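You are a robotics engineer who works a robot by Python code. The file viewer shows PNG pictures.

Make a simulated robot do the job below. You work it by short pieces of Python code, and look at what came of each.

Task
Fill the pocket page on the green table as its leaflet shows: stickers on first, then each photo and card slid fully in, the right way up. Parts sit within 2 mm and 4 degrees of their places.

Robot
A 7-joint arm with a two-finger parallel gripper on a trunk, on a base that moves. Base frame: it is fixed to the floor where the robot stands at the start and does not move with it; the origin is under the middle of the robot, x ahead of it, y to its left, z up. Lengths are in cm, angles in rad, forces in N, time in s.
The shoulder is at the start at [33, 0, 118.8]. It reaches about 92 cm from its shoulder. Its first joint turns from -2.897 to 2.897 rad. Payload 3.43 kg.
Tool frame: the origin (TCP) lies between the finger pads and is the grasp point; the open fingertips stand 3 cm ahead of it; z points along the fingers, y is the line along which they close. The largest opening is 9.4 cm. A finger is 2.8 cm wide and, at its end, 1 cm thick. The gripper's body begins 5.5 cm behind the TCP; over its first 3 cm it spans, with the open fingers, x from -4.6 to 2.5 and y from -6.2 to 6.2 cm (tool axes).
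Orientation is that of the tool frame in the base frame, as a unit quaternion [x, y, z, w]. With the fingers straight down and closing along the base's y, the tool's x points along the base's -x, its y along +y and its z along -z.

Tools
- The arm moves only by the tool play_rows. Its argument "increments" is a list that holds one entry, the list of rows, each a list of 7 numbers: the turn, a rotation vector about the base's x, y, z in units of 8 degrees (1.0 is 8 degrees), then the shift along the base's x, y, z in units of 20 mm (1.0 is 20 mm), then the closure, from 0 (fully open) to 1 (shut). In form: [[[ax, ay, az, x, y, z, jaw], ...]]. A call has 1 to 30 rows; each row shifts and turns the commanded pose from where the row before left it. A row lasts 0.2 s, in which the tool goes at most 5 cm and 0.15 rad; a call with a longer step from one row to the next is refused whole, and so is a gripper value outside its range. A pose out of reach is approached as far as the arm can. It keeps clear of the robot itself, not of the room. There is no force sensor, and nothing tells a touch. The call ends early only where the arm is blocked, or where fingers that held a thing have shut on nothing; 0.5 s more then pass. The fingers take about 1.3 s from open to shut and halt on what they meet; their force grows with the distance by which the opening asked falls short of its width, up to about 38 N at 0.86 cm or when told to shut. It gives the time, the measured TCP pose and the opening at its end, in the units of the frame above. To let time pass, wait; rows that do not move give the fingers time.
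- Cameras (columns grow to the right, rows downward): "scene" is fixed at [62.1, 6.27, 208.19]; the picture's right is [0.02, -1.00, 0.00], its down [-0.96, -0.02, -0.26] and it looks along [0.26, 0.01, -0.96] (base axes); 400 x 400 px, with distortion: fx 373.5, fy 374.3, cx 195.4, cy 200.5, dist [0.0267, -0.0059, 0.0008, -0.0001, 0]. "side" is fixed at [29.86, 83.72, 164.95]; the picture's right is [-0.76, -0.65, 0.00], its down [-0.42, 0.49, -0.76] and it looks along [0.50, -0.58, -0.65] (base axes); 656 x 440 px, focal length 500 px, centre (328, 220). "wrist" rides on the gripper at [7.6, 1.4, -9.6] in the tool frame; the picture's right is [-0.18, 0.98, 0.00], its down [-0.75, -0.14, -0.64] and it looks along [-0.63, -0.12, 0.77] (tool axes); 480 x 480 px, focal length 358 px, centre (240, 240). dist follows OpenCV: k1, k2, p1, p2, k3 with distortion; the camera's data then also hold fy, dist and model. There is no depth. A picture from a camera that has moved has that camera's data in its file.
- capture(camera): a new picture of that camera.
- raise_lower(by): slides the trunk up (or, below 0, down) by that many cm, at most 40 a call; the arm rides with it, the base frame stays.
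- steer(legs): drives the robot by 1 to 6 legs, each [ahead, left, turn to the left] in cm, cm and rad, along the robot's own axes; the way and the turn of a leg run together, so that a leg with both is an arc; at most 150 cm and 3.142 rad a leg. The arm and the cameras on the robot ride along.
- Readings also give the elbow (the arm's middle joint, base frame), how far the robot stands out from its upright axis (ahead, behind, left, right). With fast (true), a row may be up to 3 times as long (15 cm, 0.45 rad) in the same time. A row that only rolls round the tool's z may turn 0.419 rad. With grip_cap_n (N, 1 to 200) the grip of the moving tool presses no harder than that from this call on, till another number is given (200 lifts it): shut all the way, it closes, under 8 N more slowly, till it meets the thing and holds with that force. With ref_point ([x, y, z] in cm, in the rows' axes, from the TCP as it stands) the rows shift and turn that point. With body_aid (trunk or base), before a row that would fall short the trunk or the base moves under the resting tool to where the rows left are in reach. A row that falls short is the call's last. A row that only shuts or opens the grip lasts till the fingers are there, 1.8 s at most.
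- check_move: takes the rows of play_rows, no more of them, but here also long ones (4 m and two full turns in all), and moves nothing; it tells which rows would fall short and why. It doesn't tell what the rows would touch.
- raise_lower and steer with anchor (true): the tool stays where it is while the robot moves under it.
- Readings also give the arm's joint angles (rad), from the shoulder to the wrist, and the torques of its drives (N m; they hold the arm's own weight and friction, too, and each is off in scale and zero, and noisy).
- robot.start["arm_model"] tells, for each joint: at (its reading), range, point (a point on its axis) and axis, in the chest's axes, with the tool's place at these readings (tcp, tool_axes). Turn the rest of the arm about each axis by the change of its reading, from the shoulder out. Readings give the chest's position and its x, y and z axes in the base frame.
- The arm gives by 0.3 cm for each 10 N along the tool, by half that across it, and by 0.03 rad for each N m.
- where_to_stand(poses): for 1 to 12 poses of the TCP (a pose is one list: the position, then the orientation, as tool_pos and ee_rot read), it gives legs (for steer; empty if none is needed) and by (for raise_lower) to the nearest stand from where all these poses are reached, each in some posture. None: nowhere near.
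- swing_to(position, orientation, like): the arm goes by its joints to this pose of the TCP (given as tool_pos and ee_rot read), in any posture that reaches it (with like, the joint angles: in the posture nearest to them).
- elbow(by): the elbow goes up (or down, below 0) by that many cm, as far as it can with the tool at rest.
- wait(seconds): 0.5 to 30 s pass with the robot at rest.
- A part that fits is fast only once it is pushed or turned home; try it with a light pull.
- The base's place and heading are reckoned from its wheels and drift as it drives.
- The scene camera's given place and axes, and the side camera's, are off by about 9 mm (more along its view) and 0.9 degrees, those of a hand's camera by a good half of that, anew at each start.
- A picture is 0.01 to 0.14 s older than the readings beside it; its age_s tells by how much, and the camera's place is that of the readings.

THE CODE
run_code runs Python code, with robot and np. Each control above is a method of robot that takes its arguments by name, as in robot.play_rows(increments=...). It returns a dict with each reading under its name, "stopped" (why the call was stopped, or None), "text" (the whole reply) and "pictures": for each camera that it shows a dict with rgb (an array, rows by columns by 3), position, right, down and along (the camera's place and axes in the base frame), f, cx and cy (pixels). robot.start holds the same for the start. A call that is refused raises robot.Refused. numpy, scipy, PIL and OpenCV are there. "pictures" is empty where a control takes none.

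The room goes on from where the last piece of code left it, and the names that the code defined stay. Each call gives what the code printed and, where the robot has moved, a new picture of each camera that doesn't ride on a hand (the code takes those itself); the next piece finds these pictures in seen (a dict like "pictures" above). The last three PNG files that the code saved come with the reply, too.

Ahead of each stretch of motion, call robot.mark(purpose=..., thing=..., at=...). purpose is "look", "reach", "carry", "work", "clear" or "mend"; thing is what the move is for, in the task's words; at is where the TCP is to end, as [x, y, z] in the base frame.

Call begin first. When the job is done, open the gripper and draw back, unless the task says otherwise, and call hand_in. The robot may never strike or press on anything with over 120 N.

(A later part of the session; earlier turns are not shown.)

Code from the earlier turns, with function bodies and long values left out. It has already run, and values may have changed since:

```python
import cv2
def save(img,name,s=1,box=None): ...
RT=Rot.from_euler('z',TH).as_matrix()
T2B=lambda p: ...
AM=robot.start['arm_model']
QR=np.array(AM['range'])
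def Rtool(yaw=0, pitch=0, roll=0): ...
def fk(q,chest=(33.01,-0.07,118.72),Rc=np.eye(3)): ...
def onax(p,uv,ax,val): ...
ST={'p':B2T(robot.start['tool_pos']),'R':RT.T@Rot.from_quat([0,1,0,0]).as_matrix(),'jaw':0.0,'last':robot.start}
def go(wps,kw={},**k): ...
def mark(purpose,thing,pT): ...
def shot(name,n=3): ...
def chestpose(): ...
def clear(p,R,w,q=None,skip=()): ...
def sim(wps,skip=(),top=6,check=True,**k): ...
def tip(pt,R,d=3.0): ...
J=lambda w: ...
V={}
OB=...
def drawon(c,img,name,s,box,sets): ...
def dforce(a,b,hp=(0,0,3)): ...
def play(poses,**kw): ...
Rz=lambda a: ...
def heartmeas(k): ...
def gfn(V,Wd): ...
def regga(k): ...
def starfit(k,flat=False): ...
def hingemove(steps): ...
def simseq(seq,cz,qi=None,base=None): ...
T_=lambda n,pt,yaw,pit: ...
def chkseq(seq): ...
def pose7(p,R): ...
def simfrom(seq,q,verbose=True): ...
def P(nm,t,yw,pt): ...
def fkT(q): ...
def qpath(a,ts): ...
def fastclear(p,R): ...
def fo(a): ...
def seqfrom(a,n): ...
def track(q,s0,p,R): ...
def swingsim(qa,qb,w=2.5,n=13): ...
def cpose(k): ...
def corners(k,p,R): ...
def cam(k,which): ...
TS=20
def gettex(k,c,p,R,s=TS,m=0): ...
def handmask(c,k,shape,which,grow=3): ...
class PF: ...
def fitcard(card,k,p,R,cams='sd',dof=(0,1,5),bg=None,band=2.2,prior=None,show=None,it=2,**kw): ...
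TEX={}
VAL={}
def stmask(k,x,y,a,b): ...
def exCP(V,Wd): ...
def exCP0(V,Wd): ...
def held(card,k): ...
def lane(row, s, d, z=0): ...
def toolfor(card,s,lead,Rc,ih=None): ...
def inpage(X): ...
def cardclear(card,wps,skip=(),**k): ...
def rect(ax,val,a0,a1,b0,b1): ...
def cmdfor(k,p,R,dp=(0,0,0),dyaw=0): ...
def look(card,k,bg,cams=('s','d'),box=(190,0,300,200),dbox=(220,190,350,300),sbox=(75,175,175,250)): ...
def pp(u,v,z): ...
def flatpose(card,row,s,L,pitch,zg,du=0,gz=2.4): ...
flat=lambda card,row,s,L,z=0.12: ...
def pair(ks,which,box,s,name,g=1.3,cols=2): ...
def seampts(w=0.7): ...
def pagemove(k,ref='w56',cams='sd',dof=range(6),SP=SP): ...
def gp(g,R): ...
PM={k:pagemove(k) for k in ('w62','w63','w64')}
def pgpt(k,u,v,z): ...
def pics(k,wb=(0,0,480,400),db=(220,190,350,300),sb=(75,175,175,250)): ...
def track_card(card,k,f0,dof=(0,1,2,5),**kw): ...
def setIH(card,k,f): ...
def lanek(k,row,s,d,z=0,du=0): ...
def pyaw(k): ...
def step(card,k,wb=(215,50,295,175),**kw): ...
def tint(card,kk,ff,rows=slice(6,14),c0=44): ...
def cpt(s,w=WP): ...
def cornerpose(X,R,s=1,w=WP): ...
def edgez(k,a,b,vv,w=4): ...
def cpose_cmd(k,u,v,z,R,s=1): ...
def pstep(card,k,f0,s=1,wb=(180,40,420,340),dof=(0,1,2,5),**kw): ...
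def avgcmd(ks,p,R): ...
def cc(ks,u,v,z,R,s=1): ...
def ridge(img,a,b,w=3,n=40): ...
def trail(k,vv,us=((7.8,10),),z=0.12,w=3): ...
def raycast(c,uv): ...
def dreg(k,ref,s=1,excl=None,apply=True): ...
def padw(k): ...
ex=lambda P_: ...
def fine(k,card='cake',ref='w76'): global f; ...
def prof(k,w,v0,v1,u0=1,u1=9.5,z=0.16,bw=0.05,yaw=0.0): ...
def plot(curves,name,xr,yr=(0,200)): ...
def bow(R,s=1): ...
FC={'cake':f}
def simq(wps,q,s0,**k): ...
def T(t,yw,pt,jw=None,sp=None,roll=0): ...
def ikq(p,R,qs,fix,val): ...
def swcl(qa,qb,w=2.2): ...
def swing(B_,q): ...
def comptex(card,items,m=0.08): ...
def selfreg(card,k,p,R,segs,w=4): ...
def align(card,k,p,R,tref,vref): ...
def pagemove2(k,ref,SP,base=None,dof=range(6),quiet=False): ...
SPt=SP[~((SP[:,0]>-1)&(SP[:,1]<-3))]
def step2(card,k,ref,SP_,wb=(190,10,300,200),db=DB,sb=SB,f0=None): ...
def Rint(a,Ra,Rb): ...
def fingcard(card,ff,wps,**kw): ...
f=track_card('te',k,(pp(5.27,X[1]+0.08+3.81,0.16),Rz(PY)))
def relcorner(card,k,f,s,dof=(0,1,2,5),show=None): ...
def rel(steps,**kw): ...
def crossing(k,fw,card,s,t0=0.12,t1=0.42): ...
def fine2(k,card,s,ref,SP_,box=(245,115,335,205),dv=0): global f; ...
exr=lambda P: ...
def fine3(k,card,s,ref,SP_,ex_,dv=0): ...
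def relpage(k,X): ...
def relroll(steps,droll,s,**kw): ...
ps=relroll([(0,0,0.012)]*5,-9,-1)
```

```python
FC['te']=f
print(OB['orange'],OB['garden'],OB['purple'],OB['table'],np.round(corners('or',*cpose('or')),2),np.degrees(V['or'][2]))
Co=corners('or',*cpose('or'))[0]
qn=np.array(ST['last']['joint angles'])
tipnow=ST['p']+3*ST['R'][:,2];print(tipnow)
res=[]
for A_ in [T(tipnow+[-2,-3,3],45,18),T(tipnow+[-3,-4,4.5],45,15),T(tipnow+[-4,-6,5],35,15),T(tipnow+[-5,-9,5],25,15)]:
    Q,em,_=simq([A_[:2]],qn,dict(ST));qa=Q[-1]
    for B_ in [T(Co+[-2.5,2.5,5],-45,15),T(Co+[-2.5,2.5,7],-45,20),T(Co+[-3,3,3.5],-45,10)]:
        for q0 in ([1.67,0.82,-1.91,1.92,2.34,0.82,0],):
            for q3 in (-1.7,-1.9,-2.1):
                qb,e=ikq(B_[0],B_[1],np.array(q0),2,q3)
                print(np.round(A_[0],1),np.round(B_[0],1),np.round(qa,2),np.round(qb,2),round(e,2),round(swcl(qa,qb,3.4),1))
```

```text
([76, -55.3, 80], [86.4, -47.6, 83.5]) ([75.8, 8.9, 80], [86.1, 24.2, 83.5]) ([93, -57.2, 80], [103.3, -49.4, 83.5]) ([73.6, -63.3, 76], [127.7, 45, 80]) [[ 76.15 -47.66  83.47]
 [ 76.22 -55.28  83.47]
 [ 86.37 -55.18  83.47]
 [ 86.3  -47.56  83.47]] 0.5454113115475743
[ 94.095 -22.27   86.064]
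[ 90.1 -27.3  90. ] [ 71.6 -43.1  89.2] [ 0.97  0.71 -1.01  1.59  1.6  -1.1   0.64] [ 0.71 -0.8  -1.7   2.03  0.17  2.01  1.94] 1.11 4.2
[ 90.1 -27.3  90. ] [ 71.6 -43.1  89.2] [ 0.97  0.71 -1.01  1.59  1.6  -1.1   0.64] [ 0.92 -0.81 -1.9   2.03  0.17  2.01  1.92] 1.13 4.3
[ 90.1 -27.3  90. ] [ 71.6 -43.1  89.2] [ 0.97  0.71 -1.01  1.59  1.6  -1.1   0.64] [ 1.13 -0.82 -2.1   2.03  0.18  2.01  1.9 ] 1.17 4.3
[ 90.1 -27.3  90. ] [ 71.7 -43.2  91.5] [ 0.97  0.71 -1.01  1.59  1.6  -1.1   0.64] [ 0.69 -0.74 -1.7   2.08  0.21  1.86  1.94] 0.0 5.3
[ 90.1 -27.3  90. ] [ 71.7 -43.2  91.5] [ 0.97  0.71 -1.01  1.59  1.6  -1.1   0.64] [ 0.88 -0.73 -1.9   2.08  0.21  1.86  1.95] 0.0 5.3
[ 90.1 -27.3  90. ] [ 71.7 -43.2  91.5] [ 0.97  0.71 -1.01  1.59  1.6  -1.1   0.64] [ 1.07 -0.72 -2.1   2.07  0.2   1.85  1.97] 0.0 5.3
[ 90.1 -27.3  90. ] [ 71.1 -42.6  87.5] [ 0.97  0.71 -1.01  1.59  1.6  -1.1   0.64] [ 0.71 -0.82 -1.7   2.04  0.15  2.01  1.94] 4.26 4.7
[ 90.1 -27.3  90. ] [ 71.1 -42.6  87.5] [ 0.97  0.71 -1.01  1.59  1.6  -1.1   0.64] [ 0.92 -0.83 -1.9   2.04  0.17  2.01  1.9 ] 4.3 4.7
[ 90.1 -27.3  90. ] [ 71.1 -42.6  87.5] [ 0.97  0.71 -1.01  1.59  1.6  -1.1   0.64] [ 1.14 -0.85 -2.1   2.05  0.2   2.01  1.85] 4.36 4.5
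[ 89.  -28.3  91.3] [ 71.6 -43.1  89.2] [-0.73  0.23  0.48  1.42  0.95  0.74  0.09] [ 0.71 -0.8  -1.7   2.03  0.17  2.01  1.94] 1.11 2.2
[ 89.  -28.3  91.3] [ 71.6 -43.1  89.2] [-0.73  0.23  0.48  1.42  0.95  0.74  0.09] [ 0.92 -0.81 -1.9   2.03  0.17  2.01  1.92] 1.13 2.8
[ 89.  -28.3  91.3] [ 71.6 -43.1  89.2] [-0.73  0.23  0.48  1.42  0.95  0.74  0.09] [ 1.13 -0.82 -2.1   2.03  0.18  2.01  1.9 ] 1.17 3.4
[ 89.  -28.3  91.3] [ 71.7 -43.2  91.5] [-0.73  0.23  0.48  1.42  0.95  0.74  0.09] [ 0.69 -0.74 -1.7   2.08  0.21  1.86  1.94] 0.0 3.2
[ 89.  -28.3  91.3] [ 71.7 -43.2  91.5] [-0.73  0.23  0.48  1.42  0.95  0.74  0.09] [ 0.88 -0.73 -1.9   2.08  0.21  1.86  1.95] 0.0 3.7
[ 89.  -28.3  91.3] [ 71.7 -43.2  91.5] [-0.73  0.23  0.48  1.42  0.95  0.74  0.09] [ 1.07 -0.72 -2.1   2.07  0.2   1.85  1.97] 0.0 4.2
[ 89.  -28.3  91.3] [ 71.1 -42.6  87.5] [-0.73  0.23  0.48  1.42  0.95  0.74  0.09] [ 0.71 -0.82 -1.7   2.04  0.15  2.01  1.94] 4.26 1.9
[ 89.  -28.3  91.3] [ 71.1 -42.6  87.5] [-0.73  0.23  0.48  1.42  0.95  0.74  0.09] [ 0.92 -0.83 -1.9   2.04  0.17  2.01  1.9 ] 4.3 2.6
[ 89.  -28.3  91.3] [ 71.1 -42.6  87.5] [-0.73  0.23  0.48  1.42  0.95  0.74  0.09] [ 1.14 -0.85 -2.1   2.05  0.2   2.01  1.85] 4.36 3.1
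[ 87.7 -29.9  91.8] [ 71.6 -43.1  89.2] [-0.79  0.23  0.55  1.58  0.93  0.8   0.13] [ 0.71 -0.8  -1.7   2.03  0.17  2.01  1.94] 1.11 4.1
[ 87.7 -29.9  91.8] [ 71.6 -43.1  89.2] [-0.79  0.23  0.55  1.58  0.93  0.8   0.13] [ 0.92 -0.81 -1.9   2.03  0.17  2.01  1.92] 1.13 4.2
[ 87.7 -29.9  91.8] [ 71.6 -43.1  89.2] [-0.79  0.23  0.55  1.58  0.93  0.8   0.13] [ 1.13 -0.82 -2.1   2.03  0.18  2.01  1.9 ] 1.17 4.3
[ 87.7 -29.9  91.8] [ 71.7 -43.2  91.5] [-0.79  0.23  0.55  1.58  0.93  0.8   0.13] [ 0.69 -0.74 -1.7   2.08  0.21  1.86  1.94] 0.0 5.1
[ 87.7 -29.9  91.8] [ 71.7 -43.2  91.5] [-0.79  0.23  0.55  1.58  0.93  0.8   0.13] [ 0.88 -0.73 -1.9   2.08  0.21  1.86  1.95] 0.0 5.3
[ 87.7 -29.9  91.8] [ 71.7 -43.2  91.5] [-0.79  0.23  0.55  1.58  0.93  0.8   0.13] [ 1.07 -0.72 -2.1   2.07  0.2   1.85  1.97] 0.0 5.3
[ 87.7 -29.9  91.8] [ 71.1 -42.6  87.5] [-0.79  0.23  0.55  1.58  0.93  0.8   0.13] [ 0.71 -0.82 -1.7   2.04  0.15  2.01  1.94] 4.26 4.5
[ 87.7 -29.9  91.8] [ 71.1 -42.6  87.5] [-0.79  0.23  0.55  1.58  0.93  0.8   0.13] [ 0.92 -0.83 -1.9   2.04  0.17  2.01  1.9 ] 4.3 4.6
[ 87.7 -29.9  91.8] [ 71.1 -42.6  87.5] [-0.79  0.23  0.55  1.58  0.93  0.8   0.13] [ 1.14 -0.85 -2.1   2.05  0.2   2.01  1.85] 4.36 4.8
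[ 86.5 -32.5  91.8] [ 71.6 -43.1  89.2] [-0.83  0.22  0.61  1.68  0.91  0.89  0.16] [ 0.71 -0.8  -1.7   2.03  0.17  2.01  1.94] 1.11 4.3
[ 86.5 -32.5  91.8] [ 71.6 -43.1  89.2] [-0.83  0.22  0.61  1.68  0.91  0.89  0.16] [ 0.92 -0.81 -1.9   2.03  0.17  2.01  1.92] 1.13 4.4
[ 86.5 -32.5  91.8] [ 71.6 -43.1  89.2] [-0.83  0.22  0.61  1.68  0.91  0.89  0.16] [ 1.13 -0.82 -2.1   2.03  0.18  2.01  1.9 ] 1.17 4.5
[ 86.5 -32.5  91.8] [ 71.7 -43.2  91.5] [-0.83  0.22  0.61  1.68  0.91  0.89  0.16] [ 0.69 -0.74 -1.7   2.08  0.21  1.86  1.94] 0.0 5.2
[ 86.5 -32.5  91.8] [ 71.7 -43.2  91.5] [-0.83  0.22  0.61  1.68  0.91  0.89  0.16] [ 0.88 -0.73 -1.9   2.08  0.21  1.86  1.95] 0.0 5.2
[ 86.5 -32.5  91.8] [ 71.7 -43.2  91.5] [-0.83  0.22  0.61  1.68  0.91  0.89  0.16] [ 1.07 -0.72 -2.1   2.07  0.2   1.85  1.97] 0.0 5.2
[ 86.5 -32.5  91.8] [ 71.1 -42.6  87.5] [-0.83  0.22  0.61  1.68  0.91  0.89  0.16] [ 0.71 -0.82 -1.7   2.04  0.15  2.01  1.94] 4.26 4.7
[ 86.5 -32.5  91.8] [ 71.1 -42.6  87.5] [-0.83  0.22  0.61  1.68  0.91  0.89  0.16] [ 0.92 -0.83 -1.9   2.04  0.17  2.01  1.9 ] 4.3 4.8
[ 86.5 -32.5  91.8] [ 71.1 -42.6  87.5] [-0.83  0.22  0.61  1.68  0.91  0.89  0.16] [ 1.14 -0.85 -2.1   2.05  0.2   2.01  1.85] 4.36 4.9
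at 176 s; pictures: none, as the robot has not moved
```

```python
def ikl(p,R,q,fix=None,val=None,it=80):
    q=np.array(q,float);pB=T2B(p);RB=RT@R;ch,Rc_=chestpose()
    def f_(q):
        a,b,_=fk(q,ch,Rc_);r=np.r_[a-pB,30*cv2.Rodrigues(b@RB.T)[0][:,0]];return r if fix is None else np.r_[r,20*(q[fix]-val)]
    for _ in range(it):
        r=f_(q)
        if np.linalg.norm(r)<1e-3: break
        Jm=np.array([(f_(q+1e-4*e)-r)/1e-4 for e in np.eye(7)]).T;d=-np.linalg.solve(Jm.T@Jm+0.5*np.eye(7),Jm.T@r);d*=min(1,0.1/np.abs(d).max());q=np.clip(q+d,QR[:,0],QR[:,1])
    return q,np.linalg.norm(f_(q))
print(np.round(QR,2).tolist())
ax=np.array([np.cos(np.radians(-45)),np.sin(np.radians(-45)),0])
G_=T(Co+1.4*ax,-45,0)
for q3 in (-1.7,-1.9,-2.1,-2.3):
    qg,e=ikl(G_[0],G_[1],[1.67,0.82,-1.91,1.92,2.34,0.82,0],2,q3);print('grasp',np.round(qg,2),round(e,2),min((round(v,1),k_) for k_,v in clear(G_[0],G_[1],2.2,qg).items() if k_[0] not in('fup','flo')),np.round(fkT(qg)[2][3]))
    for B_ in [T(Co+[-2.5,2.5,5],-45,15),T(Co+[-3,3,3.5],-45,10)]:
        qb,e=ikl(B_[0],B_[1],qg)
        for A_ in [T(tipnow+[-2,-3,3],45,18),T(tipnow+[-3,-4,4.5],45,15)]:
            qa,e2=ikl(A_[0],A_[1],qn);print('  ',np.round(qa,2),np.round(qb,2),round(e,2),round(swcl(qa,qb,3.4),1))
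```

```text
[[-2.86, 2.86], [-1.15, 2.16], [-2.57, 2.57], [0.03, 2.57], [-2.86, 2.86], [-2.01, 2.01], [-3.0, 3.0]]
grasp [ 0.83 -0.9  -1.7   1.68 -0.37  2.01  2.42] 24.28 (np.float64(0.8), ('rail', 'table')) [35. -6. 82.]
   [-0.75  0.3   0.56  1.36  0.77  0.78 -0.02] [ 0.68 -0.82 -1.66  2.01  0.15  2.01  1.94] 2.64 1.0
   [-0.73  0.34  0.6   1.38  0.76  0.72 -0.04] [ 0.68 -0.82 -1.66  2.01  0.15  2.01  1.94] 2.64 1.9
   [-0.75  0.3   0.56  1.36  0.77  0.78 -0.02] [ 0.51 -0.91 -1.45  1.97  0.07  2.01  1.99] 9.95 -1.5
   [-0.73  0.34  0.6   1.38  0.76  0.72 -0.04] [ 0.51 -0.91 -1.45  1.97  0.07  2.01  1.99] 9.95 -0.6
grasp [ 1.06 -0.95 -1.9   1.73 -0.1   2.01  2.09] 24.33 (np.float64(0.8), ('rail', 'table')) [36. -4. 82.]
   [-0.75  0.3   0.56  1.36  0.77  0.78 -0.02] [ 0.9  -0.84 -1.86  2.01  0.16  2.01  1.91] 2.73 1.6
   [-0.73  0.34  0.6   1.38  0.76  0.72 -0.04] [ 0.9  -0.84 -1.86  2.01  0.16  2.01  1.91] 2.73 2.6
   [-0.75  0.3   0.56  1.36  0.77  0.78 -0.02] [ 0.74 -0.93 -1.66  1.98  0.11  2.01  1.91] 10.1 -0.6
   [-0.73  0.34  0.6   1.38  0.76  0.72 -0.04] [ 0.74 -0.93 -1.66  1.98  0.11  2.01  1.91] 10.1 0.4
grasp [ 1.36 -1.05 -2.1   1.82  0.49  2.01  1.4 ] 22.1 (np.float64(0.8), ('rail', 'table')) [39. -2. 83.]
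   [-0.75  0.3   0.56  1.36  0.77  0.78 -0.02] [ 1.53 -1.07 -2.32  2.04  0.32  2.01  1.5 ] 3.01 1.1
   [-0.73  0.34  0.6   1.38  0.76  0.72 -0.04] [ 1.53 -1.07 -2.32  2.04  0.32  2.01  1.5 ] 3.01 2.2
   [-0.75  0.3   0.56  1.36  0.77  0.78 -0.02] [ 1.47 -1.15 -2.14  2.05  0.51  2.01  1.22] 7.67 0.0
   [-0.73  0.34  0.6   1.38  0.76  0.72 -0.04] [ 1.47 -1.15 -2.14  2.05  0.51  2.01  1.22] 7.67 1.1
grasp [ 1.57 -1.07 -2.27  1.82  0.7   2.01  1.17] 19.63 (np.float64(0.8), ('rail', 'table')) [41. -3. 83.]
   [-0.75  0.3   0.56  1.36  0.77  0.78 -0.02] [ 1.59 -1.15 -2.32  2.05  0.38  2.01  1.36] 2.65 0.4
   [-0.73  0.34  0.6   1.38  0.76  0.72 -0.04] [ 1.59 -1.15 -2.32  2.05  0.38  2.01  1.36] 2.65 1.6
   [-0.75  0.3   0.56  1.36  0.77  0.78 -0.02] [ 1.47 -1.15 -2.14  2.05  0.51  2.01  1.21] 7.61 0.0
   [-0.73  0.34  0.6   1.38  0.76  0.72 -0.04] [ 1.47 -1.15 -2.14  2.05  0.51  2.01  1.21] 7.61 1.2
at 176 s; pictures: none, as the robot has not moved
```

```python
am=robot.start['arm_model'];print(am if not isinstance(am,dict) else {k:(v if k!='joints' else [j['at'] for j in v]) for k,v in am.items()})
import types,dis
def gl(code):
    s={i.argval for i in dis.get_instructions(code) if i.opname=='LOAD_GLOBAL'}
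    for c_ in code.co_consts:
        if isinstance(c_,types.CodeType): s|=gl(c_)
    return s
used={}
for n_,fn_ in list(globals().items()):
    fs=[fn_] if isinstance(fn_,types.FunctionType) else [m for m in vars(fn_).values() if isinstance(m,types.FunctionType)] if isinstance(fn_,type) else []
    for g_ in fs:
        if g_.__globals__ is globals():
            for nm in gl(g_.__code__):
                if nm in globals() and not callable(globals()[nm]) and not isinstance(globals()[nm],types.ModuleType): used.setdefault(nm,[]).append(n_)
print({k:v[:3] for k,v in used.items()})
```

```text
{'at': [2.07083, 1.58581, -1.0835, 1.97362, 1.79088, -2.00992, -0.04346], 'range': [[-2.86234, 2.86234], [-1.15192, 2.16421], [-2.56563, 2.56563], [0.03491, 2.56563], [-2.86234, 2.86234], [-2.00713, 2.00713], [-3.00197, 3.00197]], 'point': [[-0.01, 0.01, 10.02], [-0.01, 0.01, 0.02], [-5.35, -9.75, 0.19], [-14.87, -34.11, 2.34], [-5.86, -38.17, 7.55], [14.08, -45.53, 17.06], [14.08, -45.52, 10.06]], 'axis': [[0.0001, -0.0001, -1.0], [-0.8776, 0.4794, -0.0001], [-0.4794, -0.8775, 0.015], [-0.4047, 0.2362, 0.8834], [0.9043, -0.0401, 0.4249], [-0.0442, -0.999, -0.0003], [-0.0003, 0.0003, -1.0]], 'slides': [False, False, False, False, False, False, False], 'tcp': [14.08, -45.52, -3.44], 'tool_axes': [[-1.0, 0.0007, 0.0003], [0.0007, 1.0, 0.0003], [-0.0003, 0.0003, -1.0]]}
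{'robot': ['cap', 'chk', 'go'], 'RT': ['T2B', 'B2T', 'ik'], 'AX': ['fk', 'armpts'], 'AP': ['fk'], 'AM': ['fk'], 'q0': ['fk', 'armpts'], 'QM': ['ik'], 'QR': ['ik', 'ikmin', 'ikq'], 'QH': ['ik'], 'ST': ['meas', 'mkrows', 'report'], 'SH': ['shot', 'toolpose', 'camof'], 'WT': ['wcam'], 'ZB': ['prof', 'pp', 'lane'], 'H': ['darkline', 'leafview', 'outline'], 'HB': ['handpts'], 'LFa': ['clear', 'raycast'], 'LFl': ['clear', 'raycast'], 'OB': ['clear', 'fastclear', 'cardclear'], 'LFR': ['clear', 'raycast'], 'HE_R': ['bestpose', 'camat'], 'HE_p': ['bestpose', 'camat'], 'PR': ['addp', 'BA'], 'EXTRA': ['world'], 'CARD': ['world', 'cardsfn', 'cardview'], 'BP': ['toolpose'], 'FIX': ['camof', 'allpts', 'BA'], 'FIXR': ['camof'], 'TOOLPTS': ['allpts'], 'LINES': ['BA', 'addline', 'regga'], 'F': ['BA', 'reg', 'regga'], 'd2r': ['BA', 'reg', 'regga'], 'V': ['BA', 'err', 'overlay'], 'LC': ['leafview', 'outline'], 'L': ['leafview', 'outline'], 'LS': ['leafview', 'outline'], 'Hl': ['leafview', 'outline'], 'SC': ['match'], 'LBP': ['lean', 'lbmeas'], 'o': ['cakeshift'], 'cD': ['cakeshift'], 'CS': ['leanstar'], 'SS': ['leanstar', 'starfit'], 'GPT': ['gfn', 'regga'], 'GREF': ['regga'], 'hin': ['starfit', 'hingemove'], 'qn': ['qpath', 'seqfrom'], 'qe': ['qpath'], 'HPs': ['fastclear'], 'ts': ['fo'], 'SZ': ['corners', 'gettex', 'PF'], 'TS': ['PF', 'PF', 'stmask'], 'VAL': ['PF'], 'TEX': ['PF', 'stmask'], 'CP': ['exCP', 'exCP0'], 'IH': ['held', 'toolfor', 'cardclear'], 'PY': ['flatpose', 'flat', 'pagemove'], 'PG0': ['pagemove', 'pgpt', 'lanek'], 'PM': ['pgpt', 'lanek', 'pyaw'], 'SPk': ['pstep'], 'f': ['fine', 'fine2']}
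at 176 s; pictures: none, as the robot has not moved
```

```python
q0=np.array(AM['at'])
print(fkT(qn)[0],ST['p'])
for q3 in (-1.7,-1.9,-2.1,-2.3):
    qg,e=ikl(G_[0],G_[1],[1.67,0.82,-1.91,1.92,2.34,0.82,0],2,q3);print('grasp',np.round(qg,2),round(e,2),min((round(v,1),k_) for k_,v in clear(G_[0],G_[1],2.2,qg).items() if k_[0] not in('fup','flo')),np.round(fkT(qg)[2][3]))
    for B_ in [T(Co+[-2.5,2.5,5],-45,15),T(Co+[-3,3,3.5],-45,10)]:
        qb,e=ikl(B_[0],B_[1],qg)
        for A_ in [T(tipnow+[-2,-3,3],45,18),T(tipnow+[-3,-4,4.5],45,15)]:
            qa,e2=ikl(A_[0],A_[1],qn);print('  ',np.round(qa,2),np.round(qb,2),round(e,2),round(swcl(qa,qb,3.4),1))
```

```text
[ 92.162 -24.246  87.318] [ 92.112 -24.231  87.171]
grasp [ 1.84  0.43 -1.7   1.89  2.41  0.55 -0.47] 0.0 (np.float64(0.8), ('rail', 'table')) [ 27. -23.  85.]
   [ 0.97  0.72 -1.01  1.59  1.61 -1.1   0.63] [ 1.72  0.86 -1.77  2.19  2.86  1.09 -0.46] 1.37 3.4
   [ 1.    0.71 -0.99  1.61  1.66 -1.12  0.61] [ 1.72  0.86 -1.77  2.19  2.86  1.09 -0.46] 1.37 4.5
   [ 0.97  0.72 -1.01  1.59  1.61 -1.1   0.63] [ 1.93  0.6  -1.83  2.17  2.77  0.88 -0.65] 0.0 3.4
   [ 1.    0.71 -0.99  1.61  1.66 -1.12  0.61] [ 1.93  0.6  -1.83  2.17  2.77  0.88 -0.65] 0.0 3.9
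grasp [ 1.59  0.83 -1.9   1.9   2.34  0.96  0.01] 0.0 (np.float64(0.8), ('rail', 'table')) [ 28. -35.  93.]
   [ 0.97  0.72 -1.01  1.59  1.61 -1.1   0.63] [ 1.63  1.01 -1.83  2.19  2.86  1.17 -0.26] 1.01 3.4
   [ 1.    0.71 -0.99  1.61  1.66 -1.12  0.61] [ 1.63  1.01 -1.83  2.19  2.86  1.17 -0.26] 1.01 4.5
   [ 0.97  0.72 -1.01  1.59  1.61 -1.1   0.63] [ 1.68  0.95 -1.92  2.18  2.69  1.12 -0.21] 0.0 3.4
   [ 1.    0.71 -0.99  1.61  1.66 -1.12  0.61] [ 1.68  0.95 -1.92  2.18  2.69  1.12 -0.21] 0.0 3.6
grasp [ 1.36  1.15 -2.1   1.88  2.45  1.28  0.33] 0.0 (np.float64(0.8), ('rail', 'table')) [ 33. -42. 102.]
   [ 0.97  0.72 -1.01  1.59  1.61 -1.1   0.63] [ 1.53  1.18 -1.91  2.19  2.86  1.26 -0.05] 1.31 3.4
   [ 1.    0.71 -0.99  1.61  1.66 -1.12  0.61] [ 1.53  1.18 -1.91  2.19  2.86  1.26 -0.05] 1.31 4.5
   [ 0.97  0.72 -1.01  1.59  1.61 -1.1   0.63] [ 1.45  1.26 -2.07  2.17  2.73  1.35  0.17] 0.0 2.8
   [ 1.    0.71 -0.99  1.61  1.66 -1.12  0.61] [ 1.45  1.26 -2.07  2.17  2.73  1.35  0.17] 0.0 2.8
grasp [ 1.13  1.37 -2.3   1.86  2.61  1.49  0.61] 0.0 (np.float64(0.8), ('rail', 'table')) [ 41. -43. 109.]
   [ 0.97  0.72 -1.01  1.59  1.61 -1.1   0.63] [ 1.49  1.24 -1.94  2.19  2.86  1.29  0.02] 1.61 3.4
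   [ 1.    0.71 -0.99  1.61  1.66 -1.12  0.61] [ 1.49  1.24 -1.94  2.19  2.86  1.29  0.02] 1.61 4.5
   [ 0.97  0.72 -1.01  1.59  1.61 -1.1   0.63] [ 1.21  1.51 -2.25  2.15  2.84  1.52  0.51] 0.0 1.7
   [ 1.    0.71 -0.99  1.61  1.66 -1.12  0.61] [ 1.21  1.51 -2.25  2.15  2.84  1.52  0.51] 0.0 1.6
at 176 s; pictures: none, as the robot has not moved
```

```python
axo=np.array([np.cos(np.radians(-40)),np.sin(np.radians(-40)),0])
G_=T(Co+1.4*axo,-40,0);qg,e=ikl(G_[0],G_[1],[1.67,0.82,-1.91,1.92,2.34,0.82,0],2,-1.88);print(np.round(qg,2),e,sorted((round(v,1),k_) for k_,v in clear(G_[0],G_[1],2.2,qg).items())[:6])
B_=T(Co-3.0*axo+[0,0,3.2],-40,9);qb,e=ikl(B_[0],B_[1],qg);print(np.round(qb,2),e)
RA=Rz(-3)@Rtool(45,18)@Rz(-5);A_=(tip(tipnow+[-2,-3.5,3.2],RA),RA);qa,e=ikl(*A_,qn)
swingsim(qa,qb,2.4);print(swcl(qa,qb,2.4))
W=[(ST['p']+[-0.15,-0.7,0.25],ST['R'],None,0.6),(A_[0],A_[1],J(2.4))]
sim(W,v=2.5)
```

```text
[ 1.67  0.79 -1.88  1.9   2.34  0.78 -0.03] 8.682149092517936e-05 [(np.float64(-1.1), ('flo', 'orange')), (np.float64(0.9), ('flo', 'table')), (np.float64(1.1), ('fup', 'orange')), (np.float64(1.4), ('rail', 'table')), (np.float64(2.8), ('body', 'table')), (np.float64(3.5), ('cam', 'cake'))]
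[ 1.73  0.95 -1.91  2.13  2.71  0.95 -0.22] 0.00015657177540281277
0.0 [ 90.  -27.7  90.2] dev 0.0 [ 0.71  0.64 -0.31] ('flo', 'board') 3.8 elbow [ 43. -32.  92.]
0.08 [ 90.5 -27.9  93. ] dev 2.9 [ 0.78  0.61 -0.18] ('flo', 'board') 5.0 elbow [ 41. -33.  92.]
0.17 [ 90.7 -28.5  95.5] dev 5.4 [ 0.83  0.56 -0.06] ('flo', 'board') 7.2 elbow [ 40. -34.  92.]
0.25 [ 90.5 -29.4  97.6] dev 7.6 [0.87 0.49 0.06] ('body', 'cake') 8.6 elbow [ 39. -34.  93.]
0.33 [ 89.9 -30.6  99.2] dev 9.4 [0.91 0.4  0.15] ('wrist', 'cake') 9.0 elbow [ 37. -35.  93.]
0.42 [ 89.  -32.1 100.1] dev 10.6 [0.93 0.29 0.22] ('wrist', 'cake') 9.3 elbow [ 36. -36.  93.]
0.5 [ 87.9 -33.9 100.3] dev 11.2 [0.95 0.16 0.27] ('body', 'cake') 9.3 elbow [ 34. -36.  94.]
0.58 [ 86.4 -35.9  99.8] dev 11.2 [0.96 0.02 0.28] ('body', 'cake') 8.8 elbow [ 32. -37.  94.]
0.67 [ 84.5 -38.   98.5] dev 10.4 [ 0.96 -0.12  0.25] ('body', 'cake') 8.1 elbow [ 31. -37.  95.]
0.75 [ 82.2 -40.   96.5] dev 8.9 [ 0.94 -0.27  0.19] ('body', 'cake') 7.2 elbow [ 29. -37.  95.]
0.83 [ 79.3 -41.7  93.8] dev 6.7 [ 0.91 -0.41  0.1 ] ('rail', 'cake') 5.6 elbow [ 27. -37.  95.]
0.92 [ 75.8 -43.   90.6] dev 3.7 [ 0.85 -0.53 -0.02] ('flo', 'cake') 4.6 elbow [ 25. -37.  96.]
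1.0 [ 71.6 -43.8  87.1] dev 0.0 [ 0.76 -0.63 -0.16] ('flo', 'orange') 3.3 elbow [ 23. -37.  96.]
3.034912974106135
5 rows; end q [ 1.    0.69 -1.03  1.63  1.55 -1.07  0.6 ] ik err 0.0
   [(('fup', 'board'), (-0.12, 0)), (('rail', 'cake'), (1.95, 0)), (('body', 'cake'), (2.01, 0)), (('flo', 'board'), (2.27, 2)), (('fup', 'pedestal'), (2.91, 0)), (('cam', 'board'), (3.23, 0))]
5 rows: every row is in reach
at 176 s; pictures: scene, side
```

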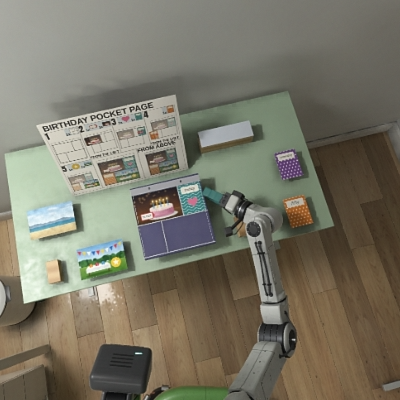

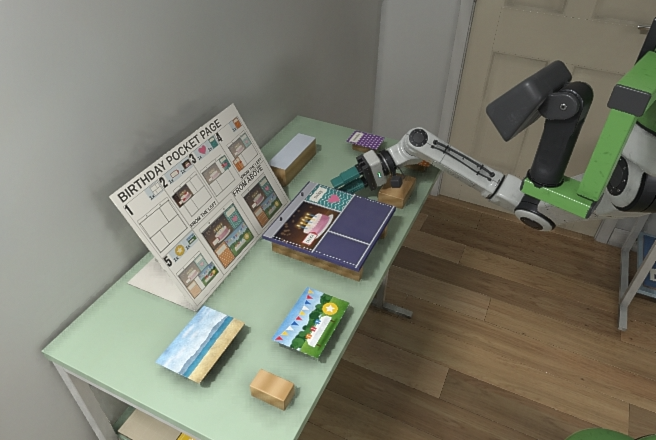

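```python
mark('clear','teal card',A_[0])
go(W,v=2.5)
k='w110';shot(k,6);PM[k]=pagemove2(k,'w89',SPt,PM['w89'],dof=(0,1,5))
for c_ in ('te','cake'):
    FC[c_]=track_card(c_,k,FC[c_]);print(np.round(relpage(k,corners(c_,*FC[c_])),3))
pics(k,db=(240,150,400,290),sb=(120,160,240,270))
```

```text
t 177.6 stopped None meas [ 90.015 -27.669  90.02 ] err [ 0.04   0.011 -0.171] rot err deg [-0.084  0.143 -0.042] w 2.49
   q [1.004, 0.702, -1.04, 1.637, 1.555, -1.056, 0.604] tau [-0.28, 17.25, 5.76, 5.05, 0.14, 0.7, -0.12] chest [33.04, 0.03, 118.77] base [0.0, 0.2, 0.002]
w110 page t [0.003 0.133 0.   ] rot [ 0.     0.    -0.405] dz BL,FL,FR,BR [0. 0. 0. 0.]
w110 yaw -0.36 page [[0.15, -3.76, 0.13], [0.1, -11.38, 0.13], [10.25, -11.44, 0.13], [10.3, -3.82, 0.13]] 
    in hand [[11.99, 1.22, 8.73], [6.5, -0.86, 3.88], [-0.48, 0.87, 11.04], [5.01, 2.95, 15.89]]
[[  0.175  -3.889   0.132]
 [  0.182 -11.509   0.132]
 [ 10.332 -11.5     0.132]
 [ 10.325  -3.88    0.132]]
w110 yaw -0.65 page [[0.27, 11.8, 0.16], [0.1, -3.42, 0.16], [10.25, -3.54, 0.16], [10.42, 11.68, 0.16]] 
    in hand [[23.19, 5.49, 18.65], [12.27, 1.33, 8.9], [5.25, 3.04, 16.03], [16.17, 7.21, 25.78]]
[[ 0.187 11.664  0.159]
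 [ 0.122 -3.556  0.159]
 [10.272 -3.599  0.159]
 [10.337 11.621  0.159]]
at 178 s; pictures: scene, side, w.png, d.png, s.png
```

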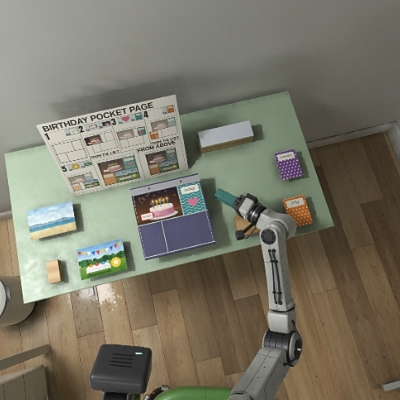

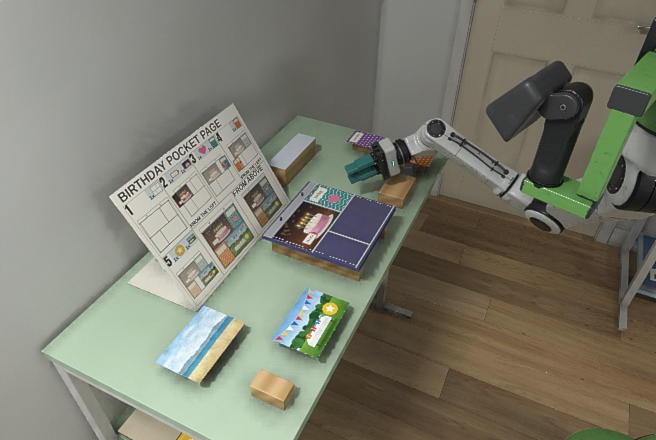

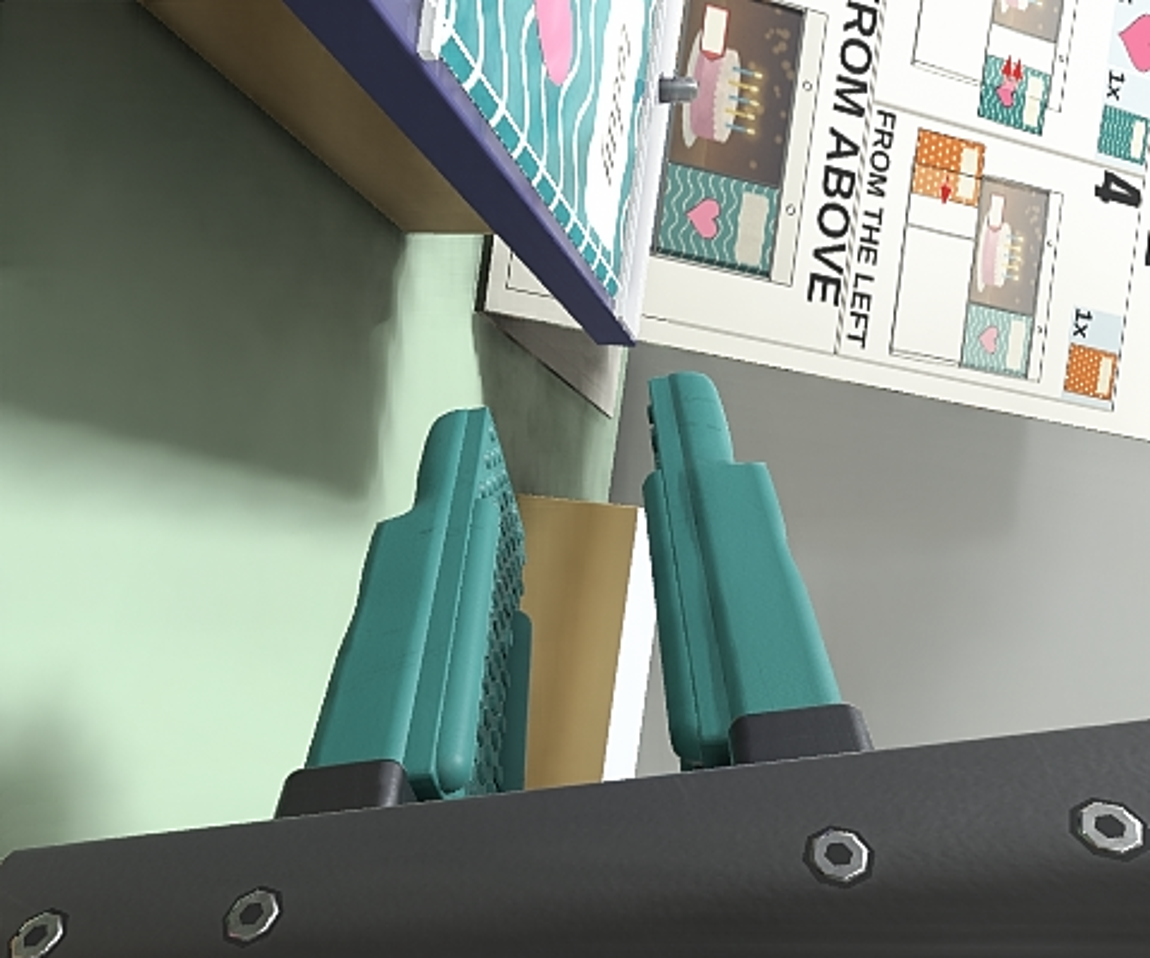

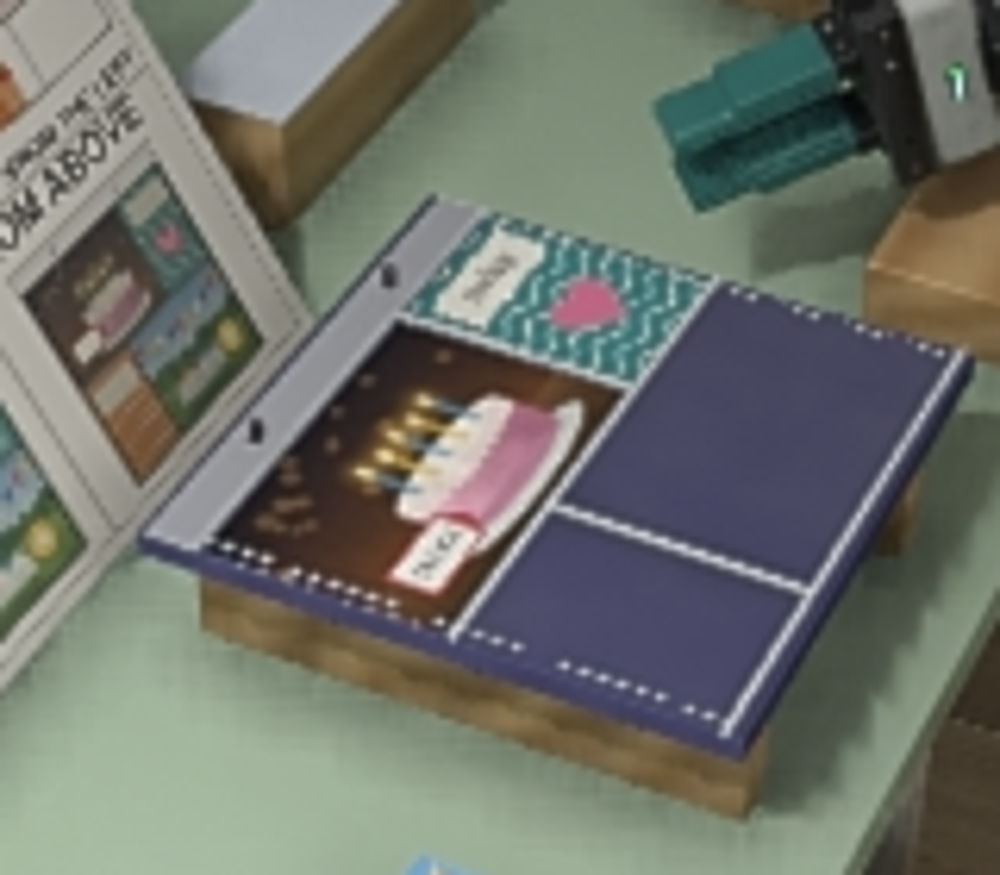

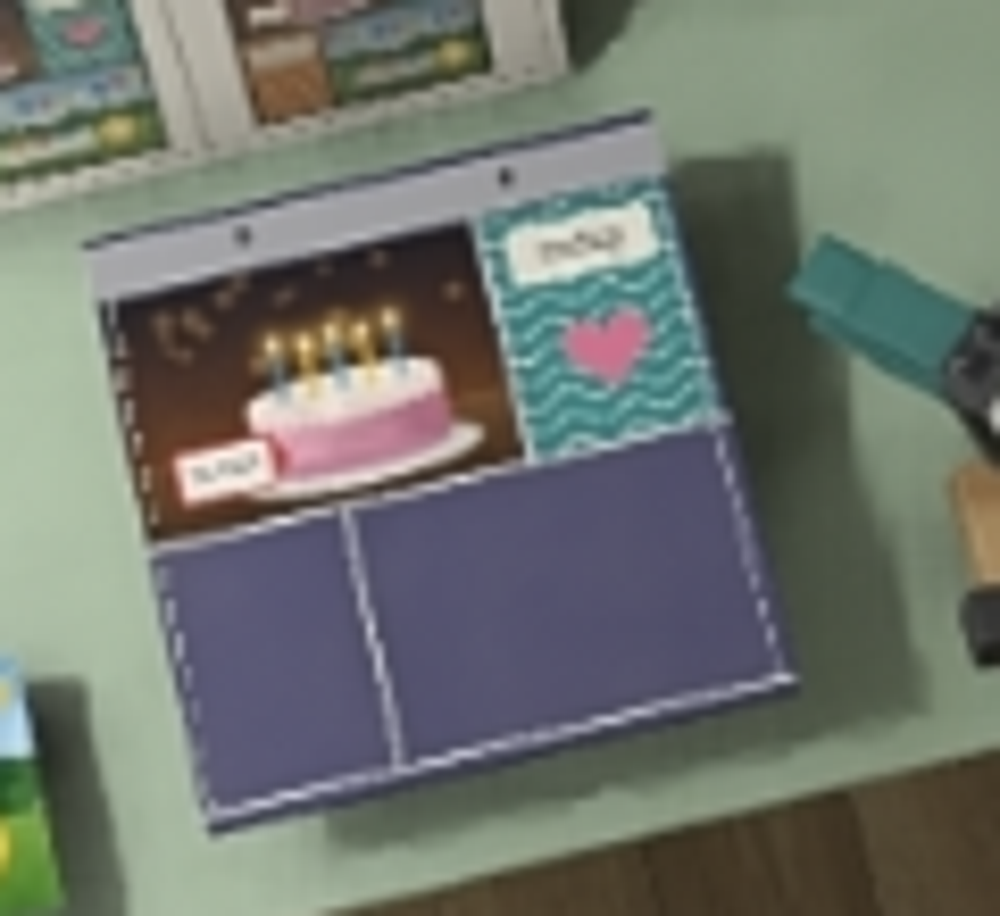

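```python
qa=np.array(ST['last']['joint angles']);print(swcl(qa,qb,2.5))
mark('reach','orange card',G_[0])
swing(B_,qb)
k='w111';shot(k,6)
c=cam(k,'w');drawon(c,c['rgb'],'w.png',2.4,(0,0,480,400),[corners('or',*cpose('or'))])
c=cam(k,'s');drawon(c,c['rgb'],'s.png',10,(240,180,340,280),[corners('or',*cpose('or'))])
c=cam(k,'d');drawon(c,c['rgb'],'d.png',9,(370,130,490,220),[corners('or',*cpose('or'))])
```

```text
2.9750102645609697
t 180.9 stopped None meas [ 71.608 -43.849  87.11 ] err [ 0.027 -0.023 -0.032] rot err deg [-0.3    0.013 -0.033] w 2.49
   q [1.731, 0.941, -1.904, 2.135, 2.704, 0.942, -0.232] tau [-0.28, 10.84, 7.41, 3.92, -0.59, -0.08, -0.11] chest [33.04, 0.02, 118.76] base [0.0, 0.2, 0.002]
at 181 s; pictures: scene, side, w.png, s.png, d.png
```

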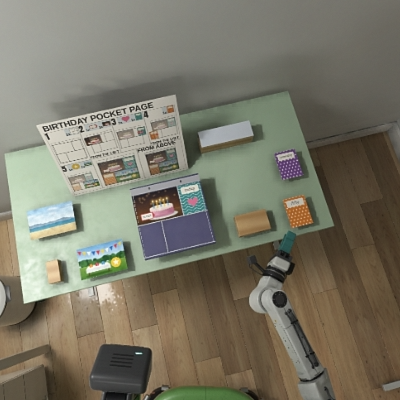

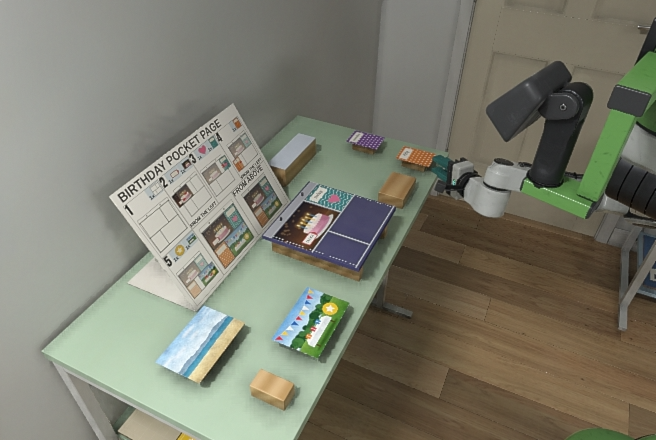

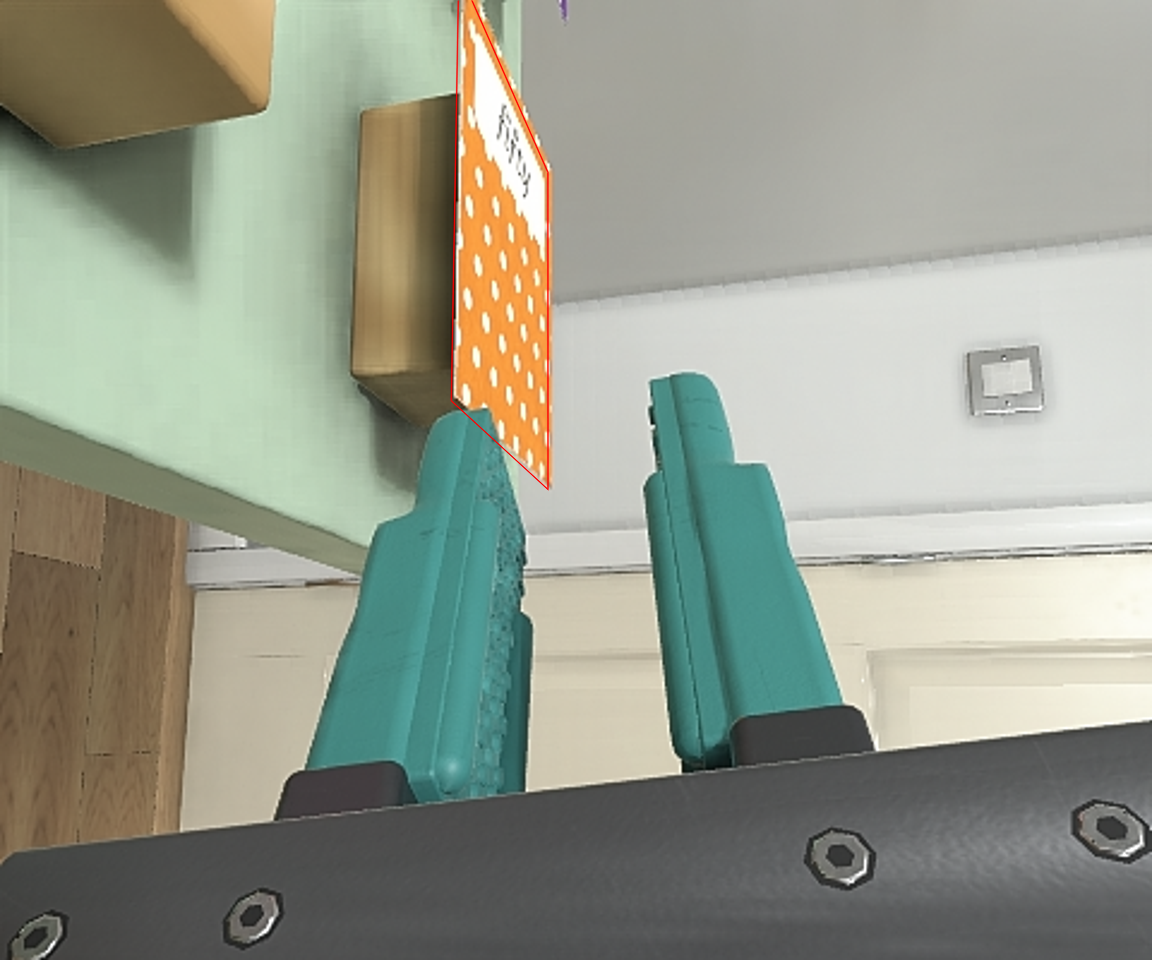

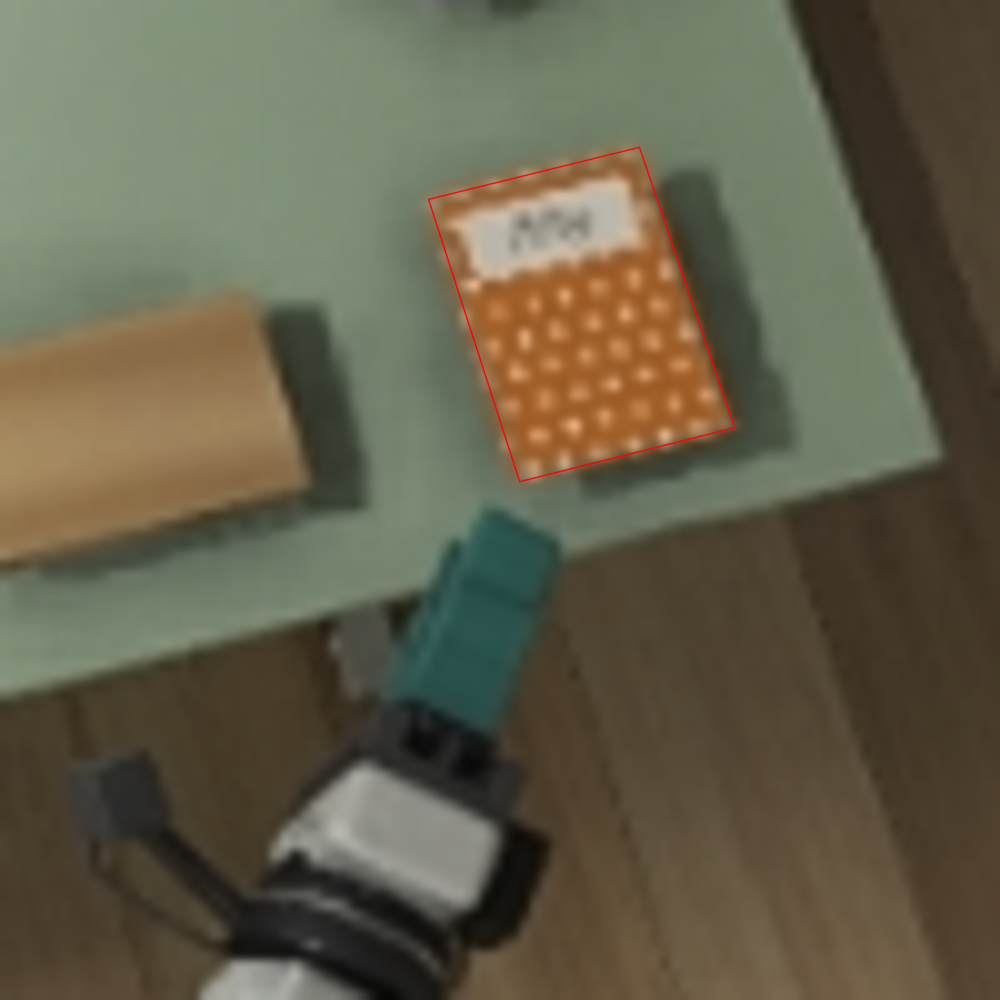

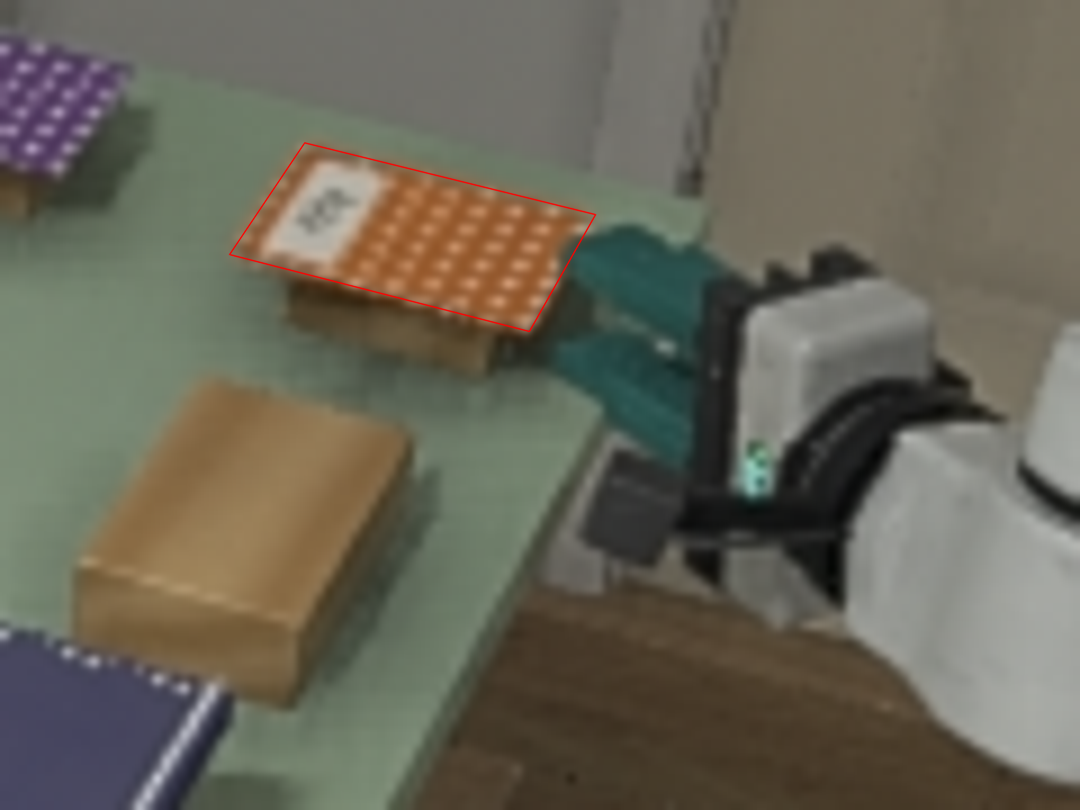

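```python
k='w111';c=cam(k,'w')
fo_=selfreg('or',k,*cpose('or'),[(0,3,0.05,0.7),(1,2,0.05,0.55),(2,3,0.1,0.8),(1,0,0.05,0.45)])
print(np.round(corners('or',*fo_),2),np.round(corners('or',*cpose('or')),2))
bc=onax(c,np.array([354,377])/2.4,2,80.07);print('block corner',bc,(bc-Co)@axo)
t,v_=comptex('or',[(k,'w',fo_,1)],m=0.15);TEX['or']=t;VAL['or']=v_
print(t.shape,TEX['te'].shape,VAL['te'].shape,VAL['te'].mean(),v_.mean())
save(np.clip(np.hstack([t,gettex('or',cam(k,'s'),*cpose('or')),gettex('or',cam(k,'d'),*cpose('or'))]),0,255).astype(np.uint8),'x.png',2)
f=fitcard('or',k,*cpose('or'),cams='sd',dof=(0,1,2,5),band=-1.5,show='y.png')
```

```text
w111 [ 81.82  -52.536  83.095] [-0.51 -0.02 -1.71  0.7   0.38  0.14  0.32 -0.48 -0.12]
[[ 76.7  -48.79  83.09]
 [ 76.79 -56.41  83.09]
 [ 86.94 -56.28  83.09]
 [ 86.85 -48.67  83.09]] [[ 76.15 -47.66  83.47]
 [ 76.22 -55.28  83.47]
 [ 86.37 -55.18  83.47]
 [ 86.3  -47.56  83.47]]
block corner [ 77.837 -49.832  80.07 ] 2.689895595413094
Traceback (most recent call last):
  File "code184", line 6, in <module>
    print(t.shape,TEX['te'].shape,VAL['te'].shape,VAL['te'].mean(),v_.mean())
                                  ^^^^^^^^^^^^^^^
AttributeError: 'NoneType' object has no attribute 'shape'
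at 181 s; pictures: none, as the robot has not moved
```

```python
c=cam(k,'w');drawon(c,c['rgb'],'w.png',6,(170,0,250,215),[corners('or',*cpose('or'))])
t,v_=comptex('or',[(k,'w',cpose('or'),1)],m=0.05)
tm=gettex('or',c,*cpose('or'),m=0.8);ts_=gettex('or',cam(k,'s'),*cpose('or'),m=0.8);td=gettex('or',cam('w89','d'),*cpose('or'),m=0.8)
im=np.clip(np.hstack([tm,ts_,td]),0,255).astype(np.uint8).copy();h_,w_=tm.shape[:2];print(TS,tm.shape)
for i in range(3): cv2.rectangle(im,(int(i*w_+0.8*TS),int(0.8*TS)),(int((i+1)*w_-0.8*TS),int(h_-0.8*TS)),(0,0,255),1)
save(im,'x.png',2)
```

```text
20 (235, 184, 3)
at 181 s; pictures: w.png, x.png
```

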